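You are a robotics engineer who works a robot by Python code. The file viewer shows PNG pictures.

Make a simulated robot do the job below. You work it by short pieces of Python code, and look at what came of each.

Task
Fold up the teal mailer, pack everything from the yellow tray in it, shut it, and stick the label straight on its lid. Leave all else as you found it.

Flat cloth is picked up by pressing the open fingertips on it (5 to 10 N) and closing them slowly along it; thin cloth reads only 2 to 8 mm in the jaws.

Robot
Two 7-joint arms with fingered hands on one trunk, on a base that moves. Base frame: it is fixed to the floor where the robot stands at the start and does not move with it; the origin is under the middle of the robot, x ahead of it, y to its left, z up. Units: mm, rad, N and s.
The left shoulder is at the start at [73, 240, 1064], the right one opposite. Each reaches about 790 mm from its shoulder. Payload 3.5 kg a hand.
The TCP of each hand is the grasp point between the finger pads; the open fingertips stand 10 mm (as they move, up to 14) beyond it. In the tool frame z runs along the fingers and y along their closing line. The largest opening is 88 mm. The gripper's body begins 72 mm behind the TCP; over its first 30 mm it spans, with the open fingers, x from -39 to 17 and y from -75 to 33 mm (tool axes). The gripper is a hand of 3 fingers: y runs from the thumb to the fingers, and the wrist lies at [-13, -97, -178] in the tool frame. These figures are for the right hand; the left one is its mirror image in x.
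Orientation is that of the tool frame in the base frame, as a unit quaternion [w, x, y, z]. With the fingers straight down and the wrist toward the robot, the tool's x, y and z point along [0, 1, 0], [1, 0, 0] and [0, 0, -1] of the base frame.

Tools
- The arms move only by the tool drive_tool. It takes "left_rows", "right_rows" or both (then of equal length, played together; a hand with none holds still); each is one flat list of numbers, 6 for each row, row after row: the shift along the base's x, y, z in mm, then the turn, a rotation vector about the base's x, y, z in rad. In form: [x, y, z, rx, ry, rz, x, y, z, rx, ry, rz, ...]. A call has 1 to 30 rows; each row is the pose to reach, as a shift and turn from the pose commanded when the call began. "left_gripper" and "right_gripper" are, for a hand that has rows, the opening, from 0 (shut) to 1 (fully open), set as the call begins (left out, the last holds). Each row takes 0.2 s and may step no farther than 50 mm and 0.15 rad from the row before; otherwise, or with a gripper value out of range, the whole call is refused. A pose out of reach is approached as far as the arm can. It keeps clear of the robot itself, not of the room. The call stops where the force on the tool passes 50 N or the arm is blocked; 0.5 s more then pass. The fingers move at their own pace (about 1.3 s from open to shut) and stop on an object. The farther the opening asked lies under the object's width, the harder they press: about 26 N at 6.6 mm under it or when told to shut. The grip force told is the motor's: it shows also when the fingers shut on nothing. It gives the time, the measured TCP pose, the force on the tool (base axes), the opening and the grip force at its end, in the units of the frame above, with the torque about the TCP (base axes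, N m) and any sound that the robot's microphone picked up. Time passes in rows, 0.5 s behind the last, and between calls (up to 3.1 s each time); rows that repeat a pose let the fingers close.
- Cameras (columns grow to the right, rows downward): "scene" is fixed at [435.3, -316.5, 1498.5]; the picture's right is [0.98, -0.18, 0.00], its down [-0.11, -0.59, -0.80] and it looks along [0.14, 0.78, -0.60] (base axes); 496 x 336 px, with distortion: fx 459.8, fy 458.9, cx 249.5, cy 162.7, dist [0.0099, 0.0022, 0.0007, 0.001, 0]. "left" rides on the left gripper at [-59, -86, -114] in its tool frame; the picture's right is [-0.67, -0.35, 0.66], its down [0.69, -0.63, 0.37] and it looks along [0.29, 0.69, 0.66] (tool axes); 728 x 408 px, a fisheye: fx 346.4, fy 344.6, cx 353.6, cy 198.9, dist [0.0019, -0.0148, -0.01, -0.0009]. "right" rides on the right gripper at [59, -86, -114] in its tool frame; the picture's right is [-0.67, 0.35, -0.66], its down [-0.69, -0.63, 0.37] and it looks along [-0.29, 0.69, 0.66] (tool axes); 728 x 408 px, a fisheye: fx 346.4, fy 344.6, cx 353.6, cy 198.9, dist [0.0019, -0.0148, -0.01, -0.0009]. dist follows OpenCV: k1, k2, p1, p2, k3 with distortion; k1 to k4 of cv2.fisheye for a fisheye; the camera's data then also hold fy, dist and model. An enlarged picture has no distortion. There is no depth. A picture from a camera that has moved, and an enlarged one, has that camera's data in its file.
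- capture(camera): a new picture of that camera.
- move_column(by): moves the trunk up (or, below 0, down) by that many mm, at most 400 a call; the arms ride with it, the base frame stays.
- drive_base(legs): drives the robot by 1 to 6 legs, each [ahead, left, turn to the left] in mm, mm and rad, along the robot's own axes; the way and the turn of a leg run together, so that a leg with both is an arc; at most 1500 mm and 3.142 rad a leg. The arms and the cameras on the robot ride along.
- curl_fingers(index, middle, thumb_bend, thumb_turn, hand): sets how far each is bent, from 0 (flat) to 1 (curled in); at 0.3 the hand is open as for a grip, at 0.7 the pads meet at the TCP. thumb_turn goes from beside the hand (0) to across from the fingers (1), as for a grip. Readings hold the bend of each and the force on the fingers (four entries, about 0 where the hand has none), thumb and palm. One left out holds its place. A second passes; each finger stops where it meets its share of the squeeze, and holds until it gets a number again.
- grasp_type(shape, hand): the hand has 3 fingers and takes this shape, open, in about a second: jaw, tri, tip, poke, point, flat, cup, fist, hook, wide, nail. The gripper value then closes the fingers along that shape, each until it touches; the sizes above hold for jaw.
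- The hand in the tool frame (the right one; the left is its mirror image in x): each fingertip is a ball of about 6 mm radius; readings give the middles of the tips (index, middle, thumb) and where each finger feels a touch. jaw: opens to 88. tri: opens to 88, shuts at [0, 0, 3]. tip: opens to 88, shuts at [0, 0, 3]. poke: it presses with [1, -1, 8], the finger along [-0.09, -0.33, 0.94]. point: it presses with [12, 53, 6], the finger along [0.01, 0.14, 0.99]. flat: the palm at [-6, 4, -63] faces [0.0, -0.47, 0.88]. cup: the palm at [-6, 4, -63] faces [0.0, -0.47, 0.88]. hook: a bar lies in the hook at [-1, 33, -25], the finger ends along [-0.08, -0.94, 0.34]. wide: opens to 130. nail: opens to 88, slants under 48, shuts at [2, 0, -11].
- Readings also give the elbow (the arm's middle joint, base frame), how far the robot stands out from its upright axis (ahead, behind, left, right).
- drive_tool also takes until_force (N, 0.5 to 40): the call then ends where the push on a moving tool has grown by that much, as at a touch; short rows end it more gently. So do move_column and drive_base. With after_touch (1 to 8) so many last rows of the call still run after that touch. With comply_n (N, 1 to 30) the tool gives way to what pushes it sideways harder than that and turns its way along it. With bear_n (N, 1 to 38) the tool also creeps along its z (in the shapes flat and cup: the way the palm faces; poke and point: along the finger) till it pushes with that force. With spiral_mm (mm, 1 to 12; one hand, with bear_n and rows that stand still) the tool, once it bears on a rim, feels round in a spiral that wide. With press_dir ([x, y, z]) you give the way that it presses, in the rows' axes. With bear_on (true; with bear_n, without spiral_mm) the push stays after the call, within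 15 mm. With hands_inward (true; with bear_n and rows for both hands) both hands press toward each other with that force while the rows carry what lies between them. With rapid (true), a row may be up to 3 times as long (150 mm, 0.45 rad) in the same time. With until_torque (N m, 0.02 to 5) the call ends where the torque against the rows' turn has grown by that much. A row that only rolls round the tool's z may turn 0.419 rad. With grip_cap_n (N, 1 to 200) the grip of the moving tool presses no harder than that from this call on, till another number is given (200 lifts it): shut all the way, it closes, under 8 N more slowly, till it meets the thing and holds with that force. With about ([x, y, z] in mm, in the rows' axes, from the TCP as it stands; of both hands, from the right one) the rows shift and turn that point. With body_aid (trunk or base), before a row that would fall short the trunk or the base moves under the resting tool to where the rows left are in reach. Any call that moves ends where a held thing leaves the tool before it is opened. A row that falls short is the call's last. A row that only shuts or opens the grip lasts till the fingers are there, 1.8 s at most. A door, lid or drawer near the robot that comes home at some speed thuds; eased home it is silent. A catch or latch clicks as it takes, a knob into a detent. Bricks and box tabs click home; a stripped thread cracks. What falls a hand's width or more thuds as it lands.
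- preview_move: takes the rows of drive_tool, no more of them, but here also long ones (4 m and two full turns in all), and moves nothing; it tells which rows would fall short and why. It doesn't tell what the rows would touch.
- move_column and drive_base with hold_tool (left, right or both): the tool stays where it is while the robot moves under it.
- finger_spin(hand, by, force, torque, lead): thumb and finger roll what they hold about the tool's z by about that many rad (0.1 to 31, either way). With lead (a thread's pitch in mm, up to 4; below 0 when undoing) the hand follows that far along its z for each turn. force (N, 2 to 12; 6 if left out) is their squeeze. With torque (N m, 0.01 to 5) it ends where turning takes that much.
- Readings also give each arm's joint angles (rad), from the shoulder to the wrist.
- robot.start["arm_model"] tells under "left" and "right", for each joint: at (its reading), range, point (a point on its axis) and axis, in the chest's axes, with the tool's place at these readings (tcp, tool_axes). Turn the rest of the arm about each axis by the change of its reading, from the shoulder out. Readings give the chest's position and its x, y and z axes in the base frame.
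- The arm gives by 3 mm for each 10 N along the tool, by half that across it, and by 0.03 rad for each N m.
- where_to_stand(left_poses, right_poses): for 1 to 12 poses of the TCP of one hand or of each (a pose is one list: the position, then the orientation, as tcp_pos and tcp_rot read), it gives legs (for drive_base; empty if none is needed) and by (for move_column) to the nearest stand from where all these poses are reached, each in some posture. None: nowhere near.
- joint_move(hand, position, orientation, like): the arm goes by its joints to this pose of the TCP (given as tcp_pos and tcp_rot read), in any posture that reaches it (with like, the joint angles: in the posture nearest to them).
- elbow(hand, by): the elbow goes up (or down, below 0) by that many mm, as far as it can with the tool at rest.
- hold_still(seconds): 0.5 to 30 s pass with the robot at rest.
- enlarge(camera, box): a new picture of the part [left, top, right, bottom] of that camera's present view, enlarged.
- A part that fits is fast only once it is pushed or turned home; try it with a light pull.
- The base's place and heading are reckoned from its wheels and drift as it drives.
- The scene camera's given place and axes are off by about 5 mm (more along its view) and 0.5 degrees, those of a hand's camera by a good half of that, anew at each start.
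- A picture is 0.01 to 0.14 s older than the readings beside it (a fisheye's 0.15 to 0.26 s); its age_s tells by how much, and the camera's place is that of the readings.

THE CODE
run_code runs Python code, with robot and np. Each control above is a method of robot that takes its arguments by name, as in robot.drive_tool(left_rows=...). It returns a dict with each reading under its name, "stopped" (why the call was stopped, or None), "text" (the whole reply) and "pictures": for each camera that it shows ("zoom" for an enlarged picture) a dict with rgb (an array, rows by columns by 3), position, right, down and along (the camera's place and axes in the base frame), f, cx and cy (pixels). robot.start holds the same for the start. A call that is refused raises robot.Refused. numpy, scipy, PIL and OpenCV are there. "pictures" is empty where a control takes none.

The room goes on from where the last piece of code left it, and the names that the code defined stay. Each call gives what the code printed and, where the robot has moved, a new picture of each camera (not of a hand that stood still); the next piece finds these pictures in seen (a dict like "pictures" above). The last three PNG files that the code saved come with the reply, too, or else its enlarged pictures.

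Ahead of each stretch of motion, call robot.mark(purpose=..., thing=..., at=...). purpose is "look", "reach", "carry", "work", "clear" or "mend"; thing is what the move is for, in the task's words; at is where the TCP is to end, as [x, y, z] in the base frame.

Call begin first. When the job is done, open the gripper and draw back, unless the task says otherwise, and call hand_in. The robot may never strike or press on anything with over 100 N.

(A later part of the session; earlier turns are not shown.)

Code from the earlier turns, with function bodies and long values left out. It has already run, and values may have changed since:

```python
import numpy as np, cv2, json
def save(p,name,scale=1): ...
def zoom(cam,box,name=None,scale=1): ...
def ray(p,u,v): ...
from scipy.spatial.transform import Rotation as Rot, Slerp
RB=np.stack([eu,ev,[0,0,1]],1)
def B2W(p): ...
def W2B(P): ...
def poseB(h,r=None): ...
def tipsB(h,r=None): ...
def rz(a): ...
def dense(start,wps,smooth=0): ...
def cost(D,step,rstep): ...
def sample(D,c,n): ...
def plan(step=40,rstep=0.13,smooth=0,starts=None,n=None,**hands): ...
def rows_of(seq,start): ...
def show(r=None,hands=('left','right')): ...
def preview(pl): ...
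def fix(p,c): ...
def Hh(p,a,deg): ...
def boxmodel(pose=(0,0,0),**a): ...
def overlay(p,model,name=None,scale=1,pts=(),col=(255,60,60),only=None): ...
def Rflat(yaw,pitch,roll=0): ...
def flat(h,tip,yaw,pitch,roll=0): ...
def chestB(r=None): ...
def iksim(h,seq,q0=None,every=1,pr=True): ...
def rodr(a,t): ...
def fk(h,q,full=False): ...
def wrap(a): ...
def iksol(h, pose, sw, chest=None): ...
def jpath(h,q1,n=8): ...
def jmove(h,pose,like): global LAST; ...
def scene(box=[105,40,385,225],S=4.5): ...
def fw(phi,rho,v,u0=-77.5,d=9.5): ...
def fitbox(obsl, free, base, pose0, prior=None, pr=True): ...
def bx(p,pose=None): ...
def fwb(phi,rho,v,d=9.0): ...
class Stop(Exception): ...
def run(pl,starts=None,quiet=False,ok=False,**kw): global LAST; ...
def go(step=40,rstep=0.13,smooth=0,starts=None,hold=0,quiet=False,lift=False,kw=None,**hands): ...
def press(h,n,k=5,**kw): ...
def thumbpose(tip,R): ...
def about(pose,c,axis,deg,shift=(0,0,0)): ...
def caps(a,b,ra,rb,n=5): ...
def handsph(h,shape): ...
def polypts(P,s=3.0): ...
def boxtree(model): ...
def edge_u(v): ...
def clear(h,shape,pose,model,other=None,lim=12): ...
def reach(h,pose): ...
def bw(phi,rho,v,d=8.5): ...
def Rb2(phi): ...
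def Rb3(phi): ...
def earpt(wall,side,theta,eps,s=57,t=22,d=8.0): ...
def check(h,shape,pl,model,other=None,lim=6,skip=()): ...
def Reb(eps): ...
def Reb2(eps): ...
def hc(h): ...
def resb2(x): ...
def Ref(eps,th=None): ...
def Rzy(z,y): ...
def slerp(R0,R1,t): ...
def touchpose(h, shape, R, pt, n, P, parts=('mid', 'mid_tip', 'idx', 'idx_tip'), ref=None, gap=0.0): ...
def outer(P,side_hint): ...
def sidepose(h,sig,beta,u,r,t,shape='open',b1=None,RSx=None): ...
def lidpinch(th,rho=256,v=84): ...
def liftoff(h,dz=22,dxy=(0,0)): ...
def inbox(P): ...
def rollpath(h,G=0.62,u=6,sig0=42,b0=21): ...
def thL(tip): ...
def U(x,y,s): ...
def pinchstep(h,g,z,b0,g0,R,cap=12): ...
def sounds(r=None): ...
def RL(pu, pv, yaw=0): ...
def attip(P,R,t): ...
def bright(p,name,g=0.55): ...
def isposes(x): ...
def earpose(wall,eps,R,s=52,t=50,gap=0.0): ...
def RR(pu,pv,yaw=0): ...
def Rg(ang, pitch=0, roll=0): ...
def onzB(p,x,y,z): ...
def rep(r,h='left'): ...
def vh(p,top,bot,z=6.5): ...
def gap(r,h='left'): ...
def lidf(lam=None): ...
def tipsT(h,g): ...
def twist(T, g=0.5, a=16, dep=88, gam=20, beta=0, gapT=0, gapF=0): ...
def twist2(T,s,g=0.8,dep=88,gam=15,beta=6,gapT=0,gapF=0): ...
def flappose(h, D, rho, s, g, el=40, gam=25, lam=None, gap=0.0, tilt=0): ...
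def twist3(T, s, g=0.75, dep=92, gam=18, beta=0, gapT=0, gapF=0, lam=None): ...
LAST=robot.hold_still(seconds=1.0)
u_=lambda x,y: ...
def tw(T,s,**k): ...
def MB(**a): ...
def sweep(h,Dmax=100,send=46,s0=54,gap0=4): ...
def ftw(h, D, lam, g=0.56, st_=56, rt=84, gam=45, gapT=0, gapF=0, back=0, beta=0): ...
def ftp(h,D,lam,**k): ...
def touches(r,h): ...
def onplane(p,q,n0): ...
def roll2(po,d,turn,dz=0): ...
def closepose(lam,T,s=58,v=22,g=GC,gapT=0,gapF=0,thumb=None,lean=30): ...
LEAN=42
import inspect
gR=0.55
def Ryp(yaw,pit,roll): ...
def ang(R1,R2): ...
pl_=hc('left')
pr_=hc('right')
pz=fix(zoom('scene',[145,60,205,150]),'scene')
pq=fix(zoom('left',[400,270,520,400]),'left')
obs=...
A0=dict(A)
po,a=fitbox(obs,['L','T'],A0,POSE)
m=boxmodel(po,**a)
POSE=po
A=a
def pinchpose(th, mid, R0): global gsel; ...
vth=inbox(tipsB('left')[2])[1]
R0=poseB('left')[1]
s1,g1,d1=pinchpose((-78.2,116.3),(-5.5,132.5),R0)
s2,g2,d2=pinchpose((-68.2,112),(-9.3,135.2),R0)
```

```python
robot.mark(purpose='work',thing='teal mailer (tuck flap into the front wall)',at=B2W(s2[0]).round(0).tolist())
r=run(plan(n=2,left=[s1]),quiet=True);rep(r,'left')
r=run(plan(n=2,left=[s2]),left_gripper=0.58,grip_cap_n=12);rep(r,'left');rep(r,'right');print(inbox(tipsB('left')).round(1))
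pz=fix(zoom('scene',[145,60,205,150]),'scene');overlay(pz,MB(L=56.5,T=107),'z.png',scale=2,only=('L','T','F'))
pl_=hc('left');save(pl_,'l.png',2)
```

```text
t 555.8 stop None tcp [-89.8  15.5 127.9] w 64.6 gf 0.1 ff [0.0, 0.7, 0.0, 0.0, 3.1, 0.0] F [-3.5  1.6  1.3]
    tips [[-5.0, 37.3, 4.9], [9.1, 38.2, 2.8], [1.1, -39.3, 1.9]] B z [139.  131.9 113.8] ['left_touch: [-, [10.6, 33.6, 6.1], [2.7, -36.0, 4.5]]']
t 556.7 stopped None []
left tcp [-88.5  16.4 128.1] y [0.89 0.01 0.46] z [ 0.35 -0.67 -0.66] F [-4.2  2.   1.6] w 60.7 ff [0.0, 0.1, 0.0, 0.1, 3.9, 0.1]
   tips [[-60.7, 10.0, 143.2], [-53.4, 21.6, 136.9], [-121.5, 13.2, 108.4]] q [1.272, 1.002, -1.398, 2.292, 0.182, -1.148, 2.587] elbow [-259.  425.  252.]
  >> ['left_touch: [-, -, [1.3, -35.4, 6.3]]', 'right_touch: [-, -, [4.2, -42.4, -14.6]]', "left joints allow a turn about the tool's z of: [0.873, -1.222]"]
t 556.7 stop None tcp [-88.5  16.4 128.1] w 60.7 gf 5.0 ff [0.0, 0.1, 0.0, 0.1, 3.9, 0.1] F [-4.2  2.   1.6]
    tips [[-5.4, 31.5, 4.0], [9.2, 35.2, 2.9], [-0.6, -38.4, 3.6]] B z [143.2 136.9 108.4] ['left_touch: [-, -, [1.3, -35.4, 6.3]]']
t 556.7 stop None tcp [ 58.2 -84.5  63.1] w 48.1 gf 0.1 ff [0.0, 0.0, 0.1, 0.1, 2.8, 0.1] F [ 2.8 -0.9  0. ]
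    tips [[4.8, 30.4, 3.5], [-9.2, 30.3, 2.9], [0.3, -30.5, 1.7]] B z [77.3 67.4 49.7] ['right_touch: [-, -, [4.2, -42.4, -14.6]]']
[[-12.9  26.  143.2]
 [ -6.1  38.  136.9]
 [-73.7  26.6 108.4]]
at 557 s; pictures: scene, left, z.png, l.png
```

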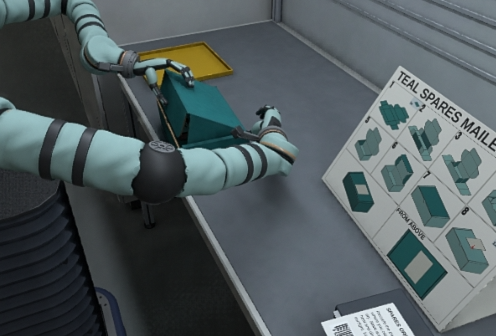

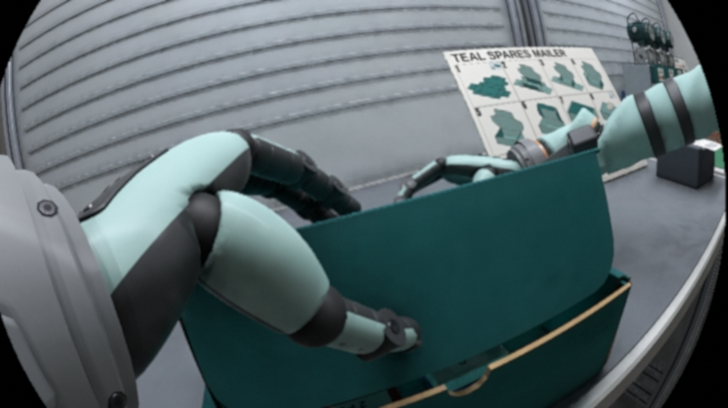

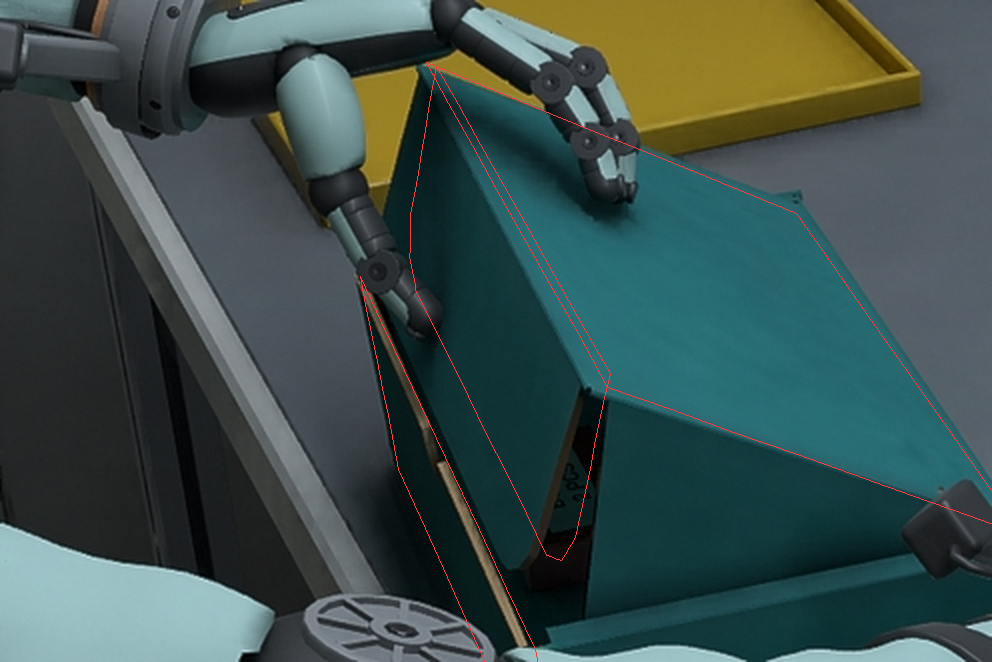

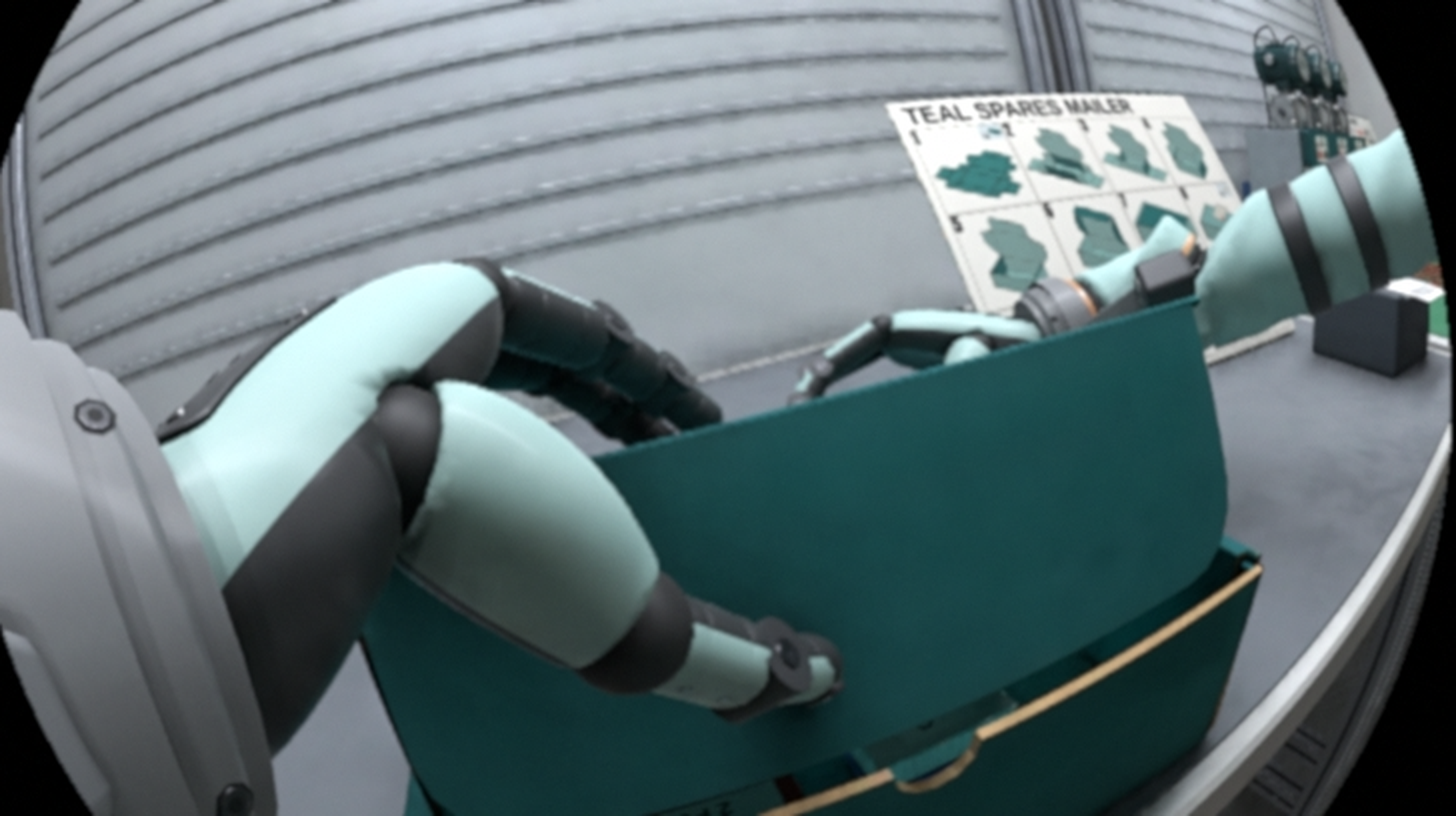

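```python
obs=[(pz,'L',2,*U(422,67,2)),(pz,'L',3,*U(592,393,2)),(pz,'T',0,*U(583,392,2)),(pz,'T',7,*U(540,545,2)),(pz,'T',5,*U(510,569,2)),(pz,'Sl',2,*U(798,193,2)),(pz,'F',2,*U(358,278,2)),
     (pl_,'L',3,*U(1197,299,2)),(pl_,'T',7,*U(1226,512,2)),(pl_,'F',3,*U(1259,568,2))]
A0=dict(A);A0.update(L=58,T=100)
po,a=fitbox(obs,['L','T'],A0,POSE)
def line3(obs2,axis):
    # line parallel to box v through pixel pairs of two cameras -> (u,z) in box axes
    rowsA=[];b=[]
    for p,x,y in obs2:
        o=inbox(W2B(p['position']));d=(ray(p,*U(x,y,2))@RB)@rz(POSE[2]);n=np.array([d[2],-d[0]]);n/=np.linalg.norm(n);rowsA.append(n);b.append(n@o[[0,2]])
    rowsA=np.array(rowsA);s=np.linalg.lstsq(rowsA,np.array(b),rcond=None)[0];return s.round(1),(rowsA@s-b).round(1)
POSE=po;A=a
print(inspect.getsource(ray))
print('tip',line3([(pz,508,568),(pz,450,446),(pl_,1100,637),(pl_,850,752)],1))
print('wall inner',line3([(pz,524,632),(pz,446,466),(pl_,1100,661),(pl_,850,781)],1))
for p in (pz,pl_): print(inbox(W2B(p['position'])).round(0))
m=MB();print(inbox(m['T'][4:6]).round(1),inbox(m['F'][2:]).round(1))
overlay(pz,m,'z.png',scale=2,only=('L','T','F'))
```

```text
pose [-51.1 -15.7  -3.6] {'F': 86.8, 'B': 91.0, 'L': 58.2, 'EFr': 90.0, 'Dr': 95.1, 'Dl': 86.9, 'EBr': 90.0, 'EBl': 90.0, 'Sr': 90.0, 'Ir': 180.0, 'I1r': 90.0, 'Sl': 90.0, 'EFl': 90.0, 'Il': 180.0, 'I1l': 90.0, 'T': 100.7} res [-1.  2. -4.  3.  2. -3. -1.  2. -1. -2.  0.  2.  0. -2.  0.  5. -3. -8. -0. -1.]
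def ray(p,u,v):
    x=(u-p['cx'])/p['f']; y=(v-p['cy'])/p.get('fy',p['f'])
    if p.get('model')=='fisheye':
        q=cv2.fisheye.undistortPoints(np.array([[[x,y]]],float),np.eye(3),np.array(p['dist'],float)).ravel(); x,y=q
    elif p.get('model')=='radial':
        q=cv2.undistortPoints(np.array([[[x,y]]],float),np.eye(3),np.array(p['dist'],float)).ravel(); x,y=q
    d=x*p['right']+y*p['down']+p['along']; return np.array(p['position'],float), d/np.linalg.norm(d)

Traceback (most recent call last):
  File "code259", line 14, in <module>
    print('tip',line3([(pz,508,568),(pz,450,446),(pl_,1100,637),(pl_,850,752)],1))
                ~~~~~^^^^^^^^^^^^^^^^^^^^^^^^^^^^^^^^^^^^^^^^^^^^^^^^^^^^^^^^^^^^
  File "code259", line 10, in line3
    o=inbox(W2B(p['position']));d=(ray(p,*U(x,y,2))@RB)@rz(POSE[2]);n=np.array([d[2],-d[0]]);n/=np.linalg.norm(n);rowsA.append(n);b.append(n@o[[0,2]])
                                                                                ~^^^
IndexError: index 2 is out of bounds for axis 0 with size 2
at 557 s; pictures: none, as the robot has not moved
```

```python
def line3(obs2):
    rowsA=[];b=[]
    for p,x,y in obs2:
        o=inbox(W2B(p['position']));d=(ray(p,*U(x,y,2))[1]@RB)@rz(POSE[2]);n=np.array([d[2],-d[0]]);n/=np.linalg.norm(n);rowsA.append(n);b.append(n@o[[0,2]])
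    rowsA=np.array(rowsA);s=np.linalg.lstsq(rowsA,np.array(b),rcond=None)[0];return s.round(1),(rowsA@s-b).round(1)
print('tip',line3([(pz,508,568),(pz,450,446),(pl_,1100,637),(pl_,850,752)]))
print('wall inner',line3([(pz,524,632),(pz,446,466),(pl_,1100,661),(pl_,850,781)]))
for p in (pz,pl_): print(inbox(W2B(p['position'])).round(0))
m=MB();print(inbox(m['T'][4:6]).round(1),inbox(m['F'][2:]).round(1),inbox(tipsB('left')).round(1))
overlay(pz,m,'z.png',scale=2,only=('L','T','F'))
```

```text
tip (array([-75. ,  82.7]), array([ 0.7, -0.7,  0.3, -0.3]))
wall inner (array([-76.7,  75.6]), array([ 0.9, -0.9,  0.6, -0.6]))
[-215. -916.  639.]
[-174.   49.  195.]
[[-74.4  85.   84.1]
 [-74.4 -85.   84.1]] [[ -79.4  118.    77. ]
 [ -79.4 -118.    77. ]] [[-11.2  25.  143.2]
 [ -4.6  37.1 136.9]
 [-72.   24.4 108.4]]
at 557 s; pictures: z.png
```

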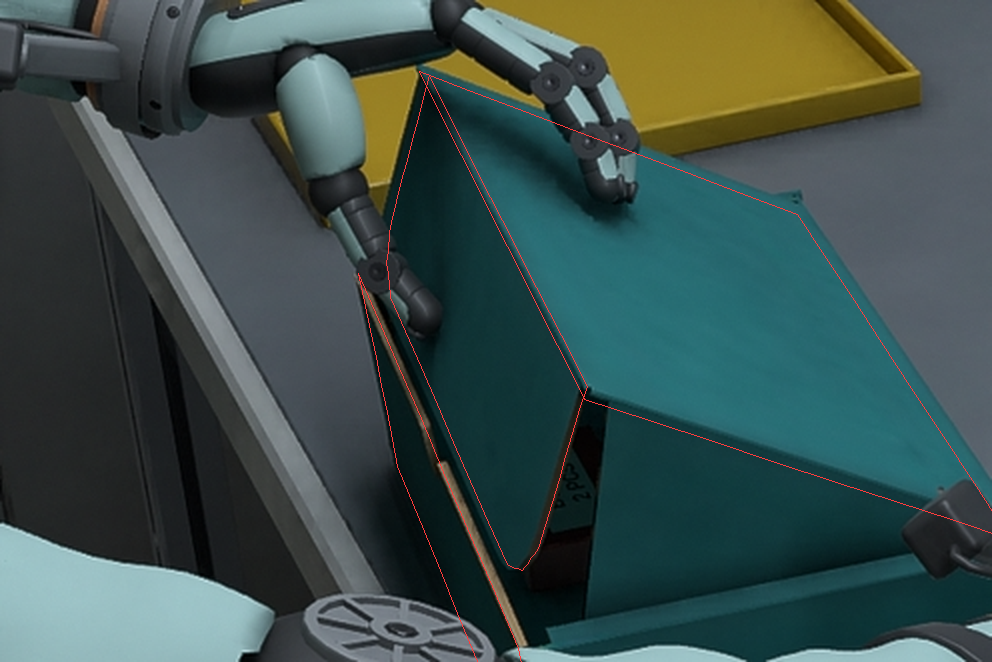

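```python
p,R=poseB('left');eu=rz(POSE[2])[:,0]
w1=(p+2.0*eu+[0,0,-3],R);w2=(p+2.5*eu+[0,0,-12],R)
robot.mark(purpose='work',thing='teal mailer (lower the lid, tuck behind the front wall)',at=B2W(w2[0]).round(0).tolist())
r=run(plan(step=4,left=[w1,w2]));rep(r,'left');rep(r,'right');print(inbox(tipsB('left')).round(1))
pz=fix(zoom('scene',[145,60,205,150]),'scene');overlay(pz,MB(L=63,T=108),'z.png',scale=2,only=('L','T','F'))
pl_=hc('left');save(pl_,'l.png',2)
```

```text
t 558.5 stopped None []
left tcp [-87.3  16.5 115.8] y [0.88 0.01 0.47] z [ 0.35 -0.67 -0.65] F [-3.6  1.3  2.1] w 57.9 ff [0.0, 1.9, 0.1, 0.0, 4.0, 0.1]
   tips [[-60.8, 10.9, 129.9], [-52.3, 21.7, 124.8], [-117.0, 13.4, 98.4]] q [1.248, 0.986, -1.417, 2.264, 0.122, -1.134, 2.601] elbow [-263.  425.  241.]
  >> ['left_touch: [-, [11.6, 31.9, 5.1], [-0.1, -31.8, 4.8]]', 'right_touch: [-, -, [5.6, -41.4, -12.6]]', "left joints allow a turn about the tool's z of: [0.873, -1.396]"]
t 558.5 stop None tcp [-87.3  16.5 115.8] w 57.9 gf 5.1 ff [0.0, 1.9, 0.1, 0.0, 4.0, 0.1] F [-3.6  1.3  2.1]
    tips [[-4.5, 30.0, 3.9], [9.2, 35.2, 2.9], [-1.0, -34.4, 3.1]] B z [129.9 124.8  98.4] ['left_touch: [-, [11.6, 31.9, 5.1], [-0.1, -31.8, 4.8]]']
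t 558.5 stop None tcp [ 58.  -83.9  63.3] w 47.2 gf 0.1 ff [0.0, 0.0, 0.0, 0.0, 1.8, 0.1] F [ 2.4 -0.8  0.5]
    tips [[4.8, 30.4, 3.5], [-9.2, 30.3, 2.9], [0.2, -29.5, 1.5]] B z [77.6 67.7 50.3] ['right_touch: [-, -, [5.6, -41.4, -12.6]]']
[[-11.3  25.9 129.9]
 [ -3.5  37.3 124.8]
 [-67.5  24.9  98.4]]
at 559 s; pictures: scene, left, z.png, l.png
```

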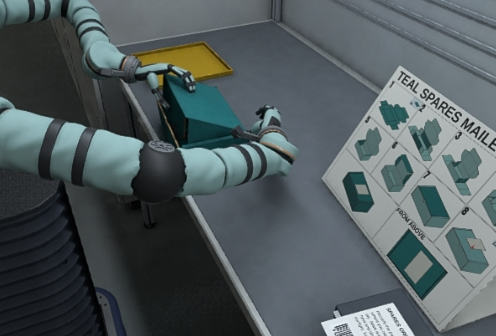

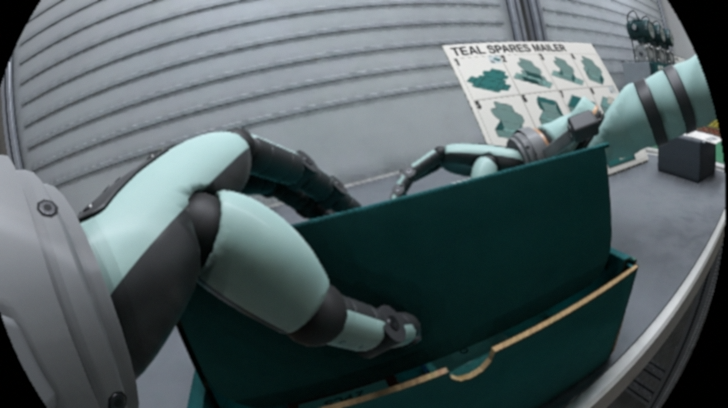

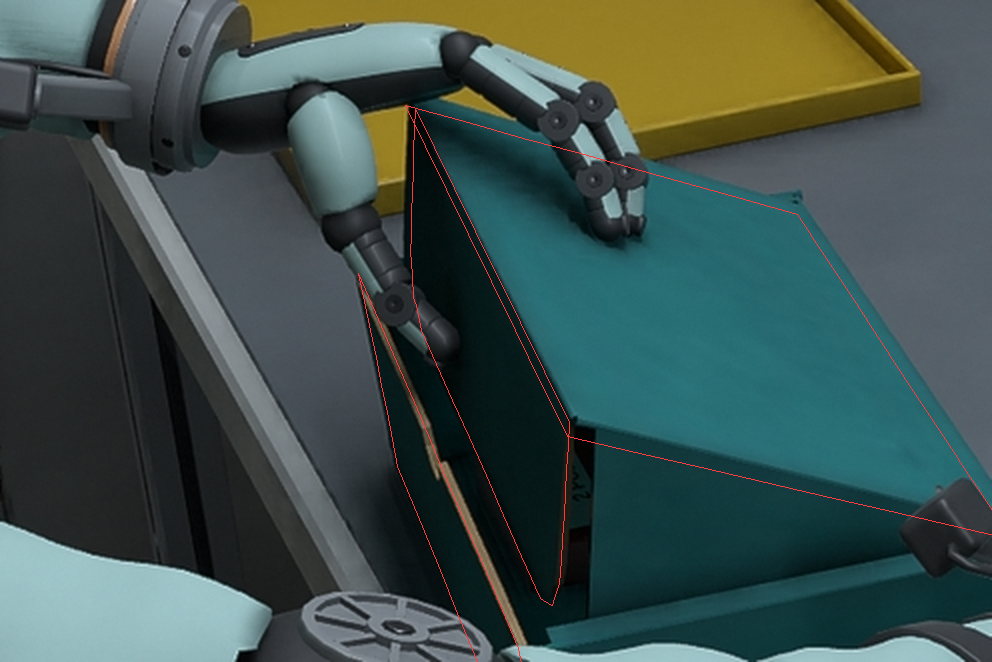

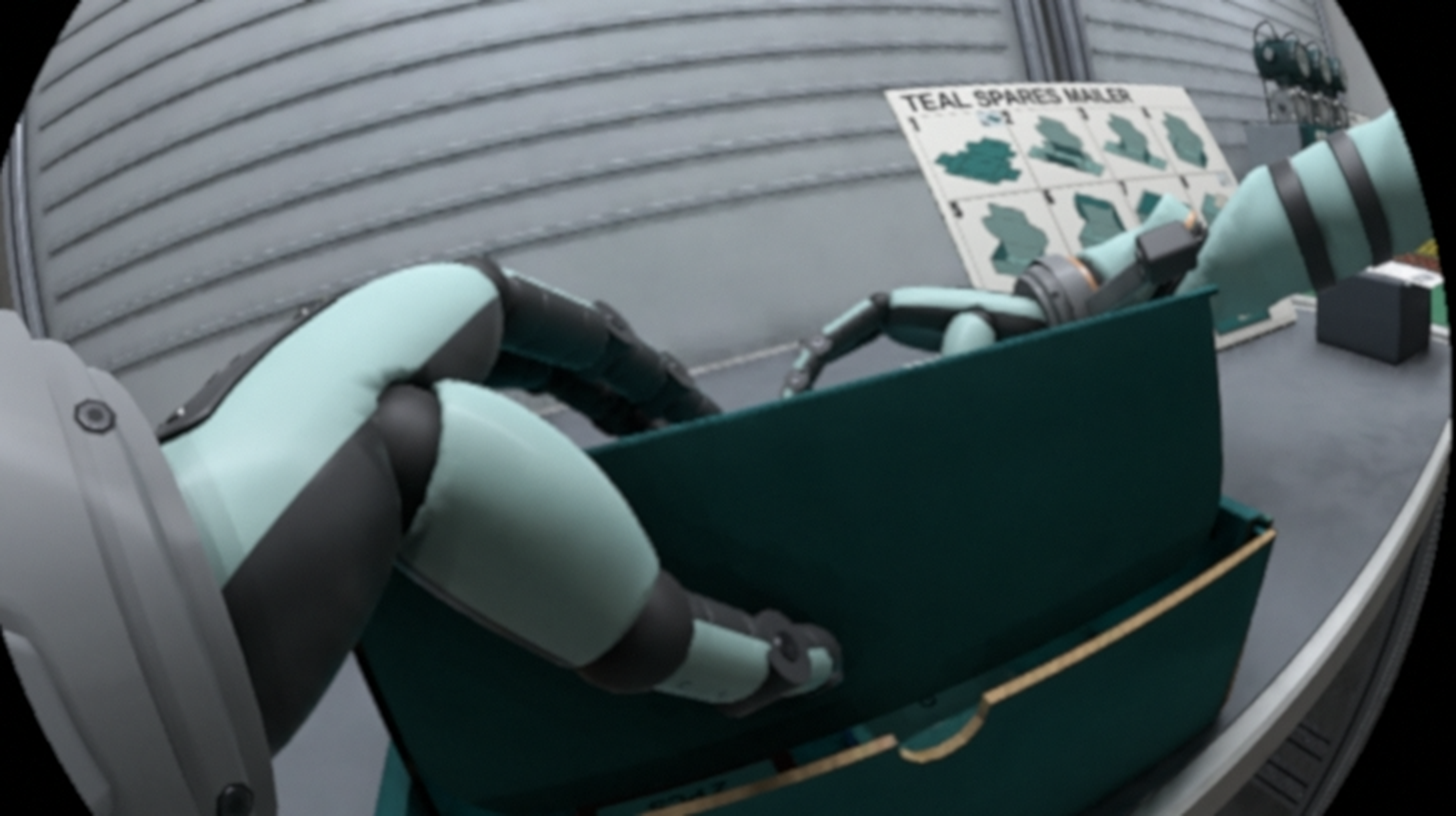

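```python
A.update(L=62,T=110);gL=0.72
def shutpose(lam,w,v,e,lean,dn=6.5,g=gL):
    H,ew,en,ev=lidf(lam);eu=rz(POSE[2])[:,0];e=np.radians(e);ti,tm,tt=tipsT('left',g)
    y=np.cos(e)*eu+np.array([0,0,np.sin(e)]);z=np.sin(e)*eu-np.array([0,0,np.cos(e)])
    R=Rzy(np.cos(np.radians(lean))*z-np.sin(np.radians(lean))*ev,y)
    return attip(H+w*ew+v*ev+dn*en,R,tm)
H,ew,en,ev=lidf(153);tm_=tipsB('left')[1];print((tm_-H)@ew,(tm_-H)@en,(tm_-H)@ev,LEAN)
seq=[(153,92,37,27,42),(157,92,37,20,41),(162,93,37,12,37),(170,94,36,2,29),(178,95,35,-7,21)]
wps=[shutpose(*s) for s in seq]
for s,w in zip(seq,wps):
    lam=s[0];C=inbox(lidf(lam)[0]+148*lidf(lam)[1]);Tt=270-lam-np.degrees(np.arcsin((C[0]+75)/73))
    print(lam,round(Tt),w[0].round(1),inbox(w[0]+w[1]@tipsT('left',gL)[2]).round(1),reach('left',w),clear('left',gL,w,MB(L=lam-91,T=Tt),(gR,poseB('right')),5))
print(poseB('left')[0],np.degrees(ang(poseB('left')[1],wps[0][1])))
pll=plan(step=6,rstep=0.09,smooth=4,left=wps[1:]);preview(pll);iksim('left',pll['left'],every=3)
```

```text
92.10231905158457 9.021435684529429 37.27443791958662 42
153 103 [-90.9  19.2 112.8] [-75.2  31.3  94.5] 322 ['mid_tip-L -0', 'th_tip-T 1', 'th-T 4', 'palm-T 4']
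157 103 [-94.9  19.3 111.7] [-81.2  31.2  97.6] 321 ['mid_tip-L -0']
162 101 [-99.5  19.  109.7] [-87.3  30.7 100.6] 323 ['mid_tip-L -0']
170 97 [-104.1   17.3  103.3] [-92.8  28.8 100.7] 340 ['mid_tip-L -0']
178 91 [-106.2   15.5   95.3] [-94.8  27.1  98.5] 368 ['mid_tip-L -0']
[-87.2895  16.5451 115.8   ] 4.072623740778224
9 rows: every row is in reach
left fingertips at the last pose, as now bent (base frame): [[459.0, 631.0, 951.0], [461.0, 645.0, 947.0], [394.0, 624.0, 959.0]]
0 q [ 1.26  1.02 -1.4   2.26  0.21 -1.04  2.54] err 0.0 0.0 elbow [-264.  428.  252.] wrist [-226.  150.  189.]
3 q [ 1.38  1.03 -1.4   2.25  0.64 -1.04  2.38] err 0.0 0.0 elbow [-254.  420.  283.] wrist [-213.  142.  224.]
6 q [ 1.54  0.97 -1.44  2.17  1.06 -1.14  2.25] err 0.0 0.0 elbow [-235.  394.  313.] wrist [-195.  116.  254.]
8 q [ 1.63  0.91 -1.47  2.08  1.32 -1.21  2.14] err 0.0 0.0 elbow [-224.  372.  330.] wrist [-178.   96.  267.]
at 559 s; pictures: scene
```

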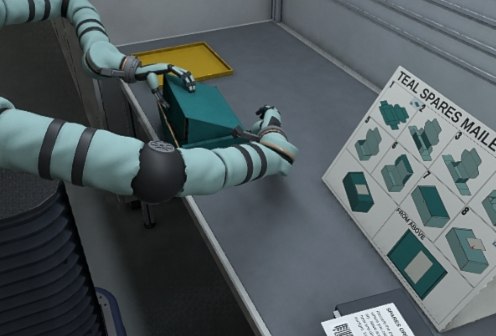

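```python
seq=[(156.5,87,37,21,41.5),(162,90,37,12,37),(170,92,36,2,29),(178,93,35,-7,21)]
wps=[shutpose(*s) for s in seq]
print([inbox(w[0]+w[1]@tipsT('left',gL)[2]).round(1) for w in wps])
pll=plan(step=6,rstep=0.09,smooth=4,left=wps)
robot.mark(purpose='work',thing='teal mailer (shut the lid)',at=B2W(wps[-1][0]).round(0).tolist())
r=run(pll,left_gripper=gL,until_force=12);rep(r,'left');rep(r,'right');print(inbox(tipsB('left')).round(1))
pz=fix(zoom('scene',[145,60,225,165]),'scene');save(pz,'z.png',2)
pl_=hc('left');save(pl_,'l.png',2)
```

```text
[array([-75.9,  31.2,  95.1]), array([-84.5,  30.7,  99.6]), array([-90.8,  28.8, 100.3]), array([-92.8,  27.1,  98.4])]
t 560.9 stopped None []
left tcp [-101.7   14.3   96.7] y [ 0.99 -0.05 -0.12] z [-0.13 -0.35 -0.93] F [0.5 0.4 2.3] w 58.6 ff [0.1, 1.9, 0.0, 0.1, 0.0, 0.0]
   tips [[-70.3, 6.2, 91.3], [-67.1, 19.9, 86.5], [-138.3, 14.3, 98.3]] q [1.808, 0.902, -1.676, 2.079, 1.283, -1.049, 2.211] elbow [-227.  359.  372.]
  >> ['left_touch: [-, [12.6, 34.9, 10.2], -]', "left joints allow a turn about the tool's z of: [0.698, -1.571]"]
t 560.9 stop None tcp [-101.7   14.3   96.7] w 58.6 gf 0.0 ff [0.1, 1.9, 0.0, 0.1, 0.0, 0.0] F [0.5 0.4 2.3]
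    tips [[-5.4, 32.2, 3.7], [9.2, 35.2, 2.9], [-0.8, -36.5, 3.3]] B z [91.3 86.5 98.3] ['left_touch: [-, [12.6, 34.9, 10.2], -]']
t 560.9 stop None tcp [ 58.  -84.4  62.8] w 48.6 gf 0.1 ff [0.0, 0.1, 0.0, 0.0, 0.0, 0.1] F [-0.5  0.5  0.1]
    tips [[4.8, 30.4, 3.5], [-9.2, 30.3, 2.9], [-0.5, -32.2, 1.3]] B z [77.  67.1 48.4] []
[[-20.5  20.6  91.3]
 [-18.2  34.5  86.5]
 [-88.9  24.5  98.3]]
at 561 s; pictures: scene, left, z.png, l.png
```

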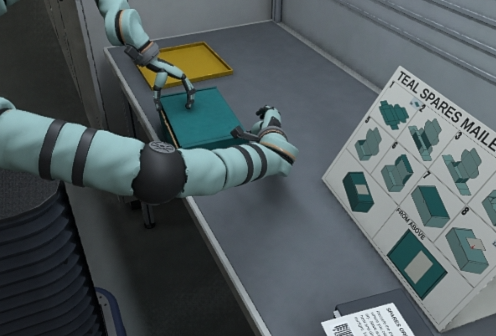

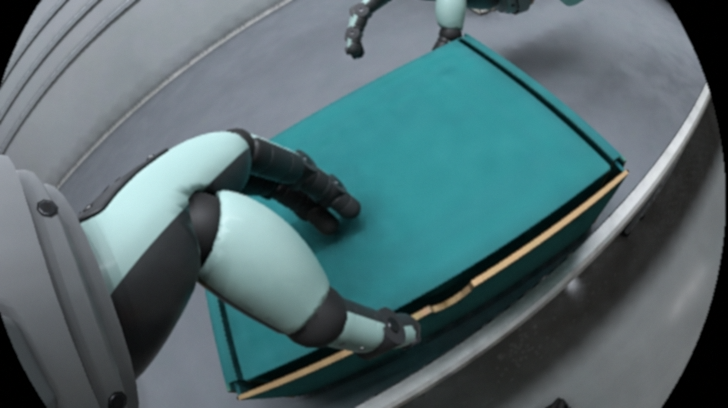

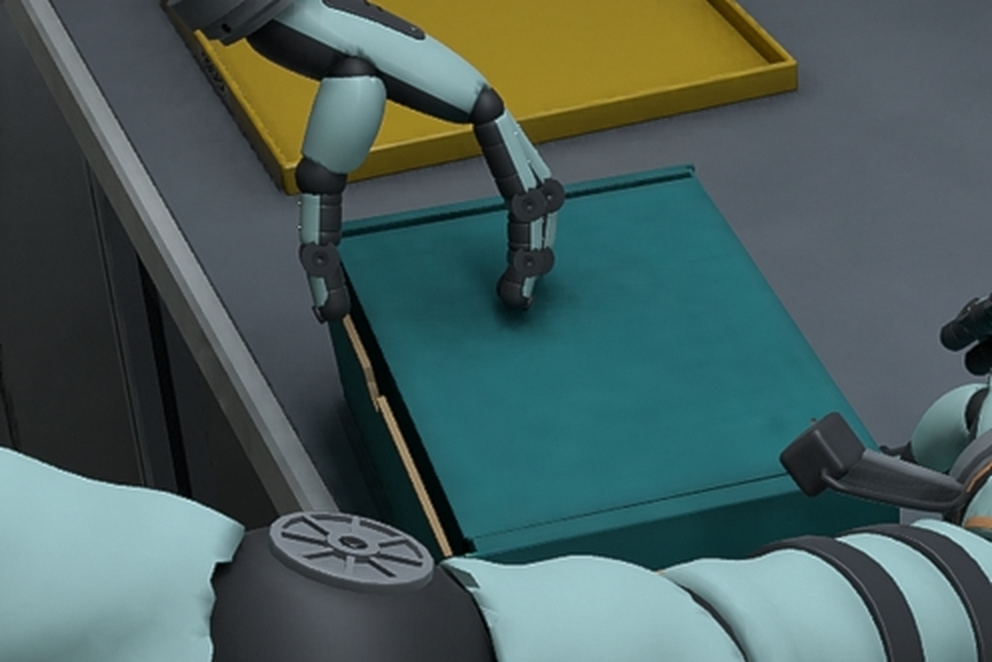

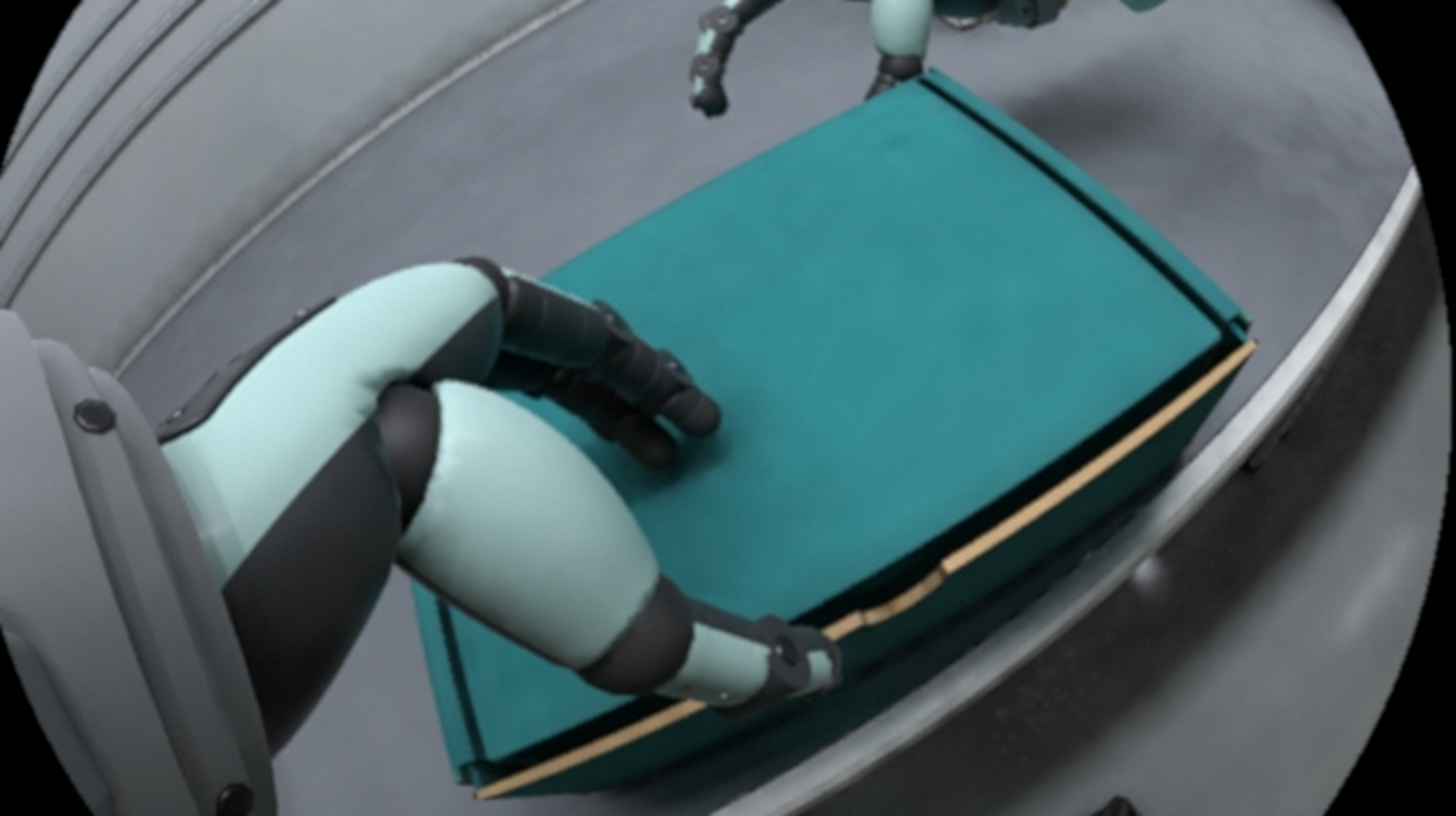

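```python
p,R=poseB('left')
robot.mark(purpose='work',thing='teal mailer (press the lid home)',at=B2W(p+[0,0,-7]).round(0).tolist())
r=run(plan(step=2.5,left=[(p+[0,0,-10],R)]),until_force=7);rep(r,'left');print(inbox(tipsB('left')).round(1));print(r['text'][-600:])
pz=fix(zoom('scene',[145,60,225,165]),'scene');save(pz,'z.png',2)
pl_=hc('left');save(pl_,'l.png',2)
```

```text
t 562.2 stopped stopped in row 4 (left hand): the force on the tool changed by as much as was asked; the commanded pose now lies on the row's line, as far along as the tool got []
left tcp [-102.    14.7   92.9] y [ 0.99 -0.06 -0.11] z [-0.12 -0.35 -0.93] F [-2.7  0.6  3.7] w 60.3 ff [0.0, 4.4, 0.0, 0.1, 0.0, 0.0]
   tips [[-70.5, 6.6, 87.9], [-63.9, 19.2, 82.9], [-138.6, 14.9, 94.1]] q [1.798, 0.901, -1.674, 2.079, 1.258, -1.054, 2.22] elbow [-226.  360.  369.]
  >> ['left_touch: [-, [11.8, 39.0, 10.1], -]', "left joints allow a turn about the tool's z of: [0.698, -1.571]", "stopped in row 4 (left hand): the force on the tool changed by as much as was asked; the commanded pose now lies on the row's line, as far along as the tool got"]
t 562.2 stop stopped in row 4 (left hand): the force on the tool changed by as much as was asked; the commanded pose now lies on the row's line, as far along as the tool got tcp [-102.    14.7   92.9] w 60.3 gf 0.0 ff [0.0, 4.4, 0.0, 0.1, 0.0, 0.0] F [-2.7  0.6  3.7]
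    tips [[-5.4, 32.2, 3.7], [8.3, 38.6, 3.1], [-0.8, -36.5, 3.3]] B z [87.9 82.9 94.1] ['left_touch: [-, [11.8, 39.0, 10.1], -]']
[[-20.8  21.   87.9]
 [-15.   34.   82.9]
 [-89.2  25.   94.1]]
 1.9]]
right_joint angles: [1.244, 0.789, -1.356, 0.995, -0.159, 0.859, 1.838]
right_elbow: [384.5, 224.8, 1080.4]
left joints allow a turn about the tool's z of: [0.698, -1.571]
trunk travel left (down, up): [-231.0, 223.0]
robot x, y, heading: [-21.2, 511.8, 0.225]
stands out: [683.0, 241.0, 425.0, 438.0]
chest position: [-5.4, 517.7, 1153.5]
chest axes: [[0.9648, 0.2254, -0.1357], [-0.2274, 0.9738, 0.0003], [0.1322, 0.0306, 0.9908]]
stopped in row 4 (left hand): the force on the tool changed by as much as was asked; the commanded pose now lies on the row's line, as far along as the tool got
at 562 s; pictures: scene, z.png, l.png
```

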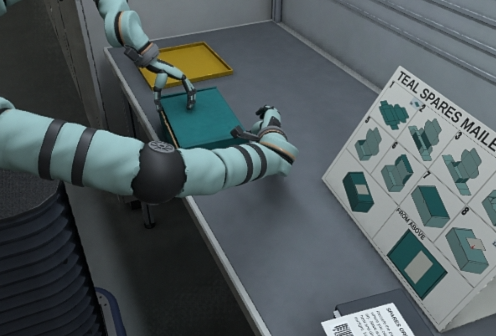

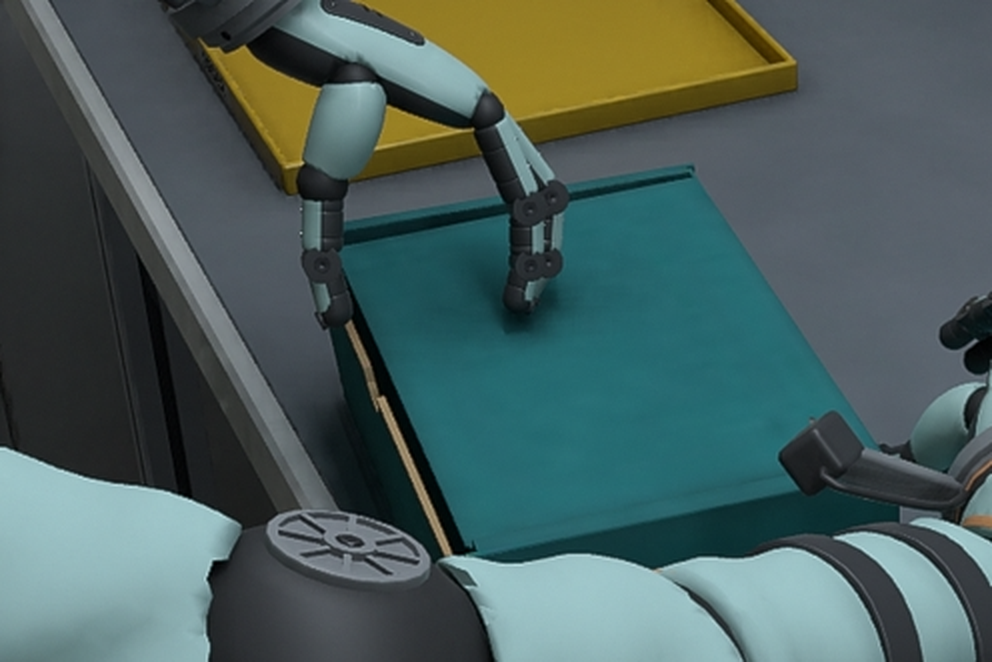

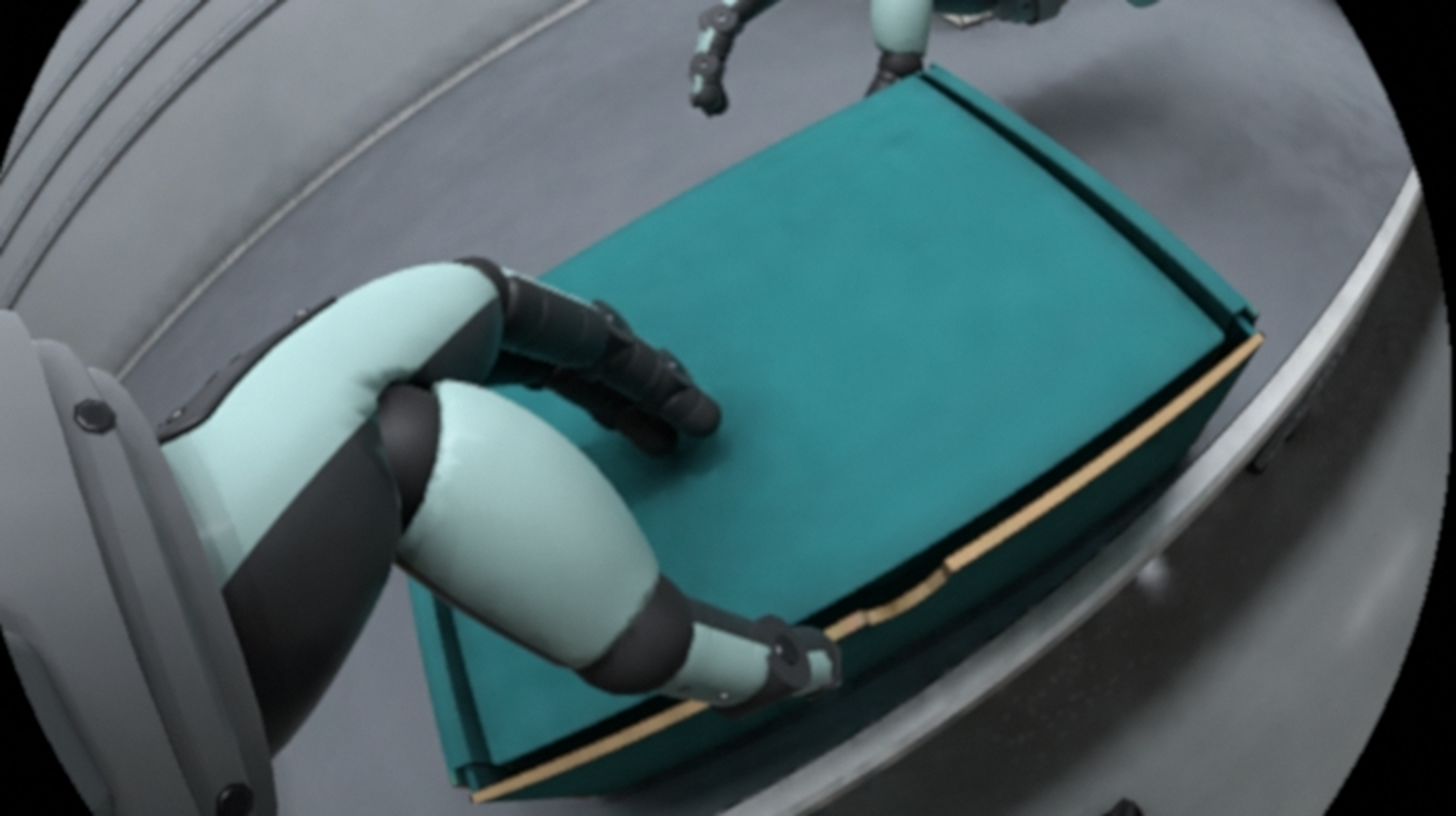

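```python
pb=fix(zoom('scene',[375,205,475,305]),'scene');save(pb,'b.png',2)
pd=fix(zoom('scene',[310,270,450,336]),'scene');save(pd,'d.png',2.5)
pb2=fix(zoom('scene',[325,150,405,230]),'scene');save(pb2,'b2.png',2)
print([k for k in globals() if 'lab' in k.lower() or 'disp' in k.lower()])
```

```text
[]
at 562 s; pictures: b.png, d.png, b2.png
```

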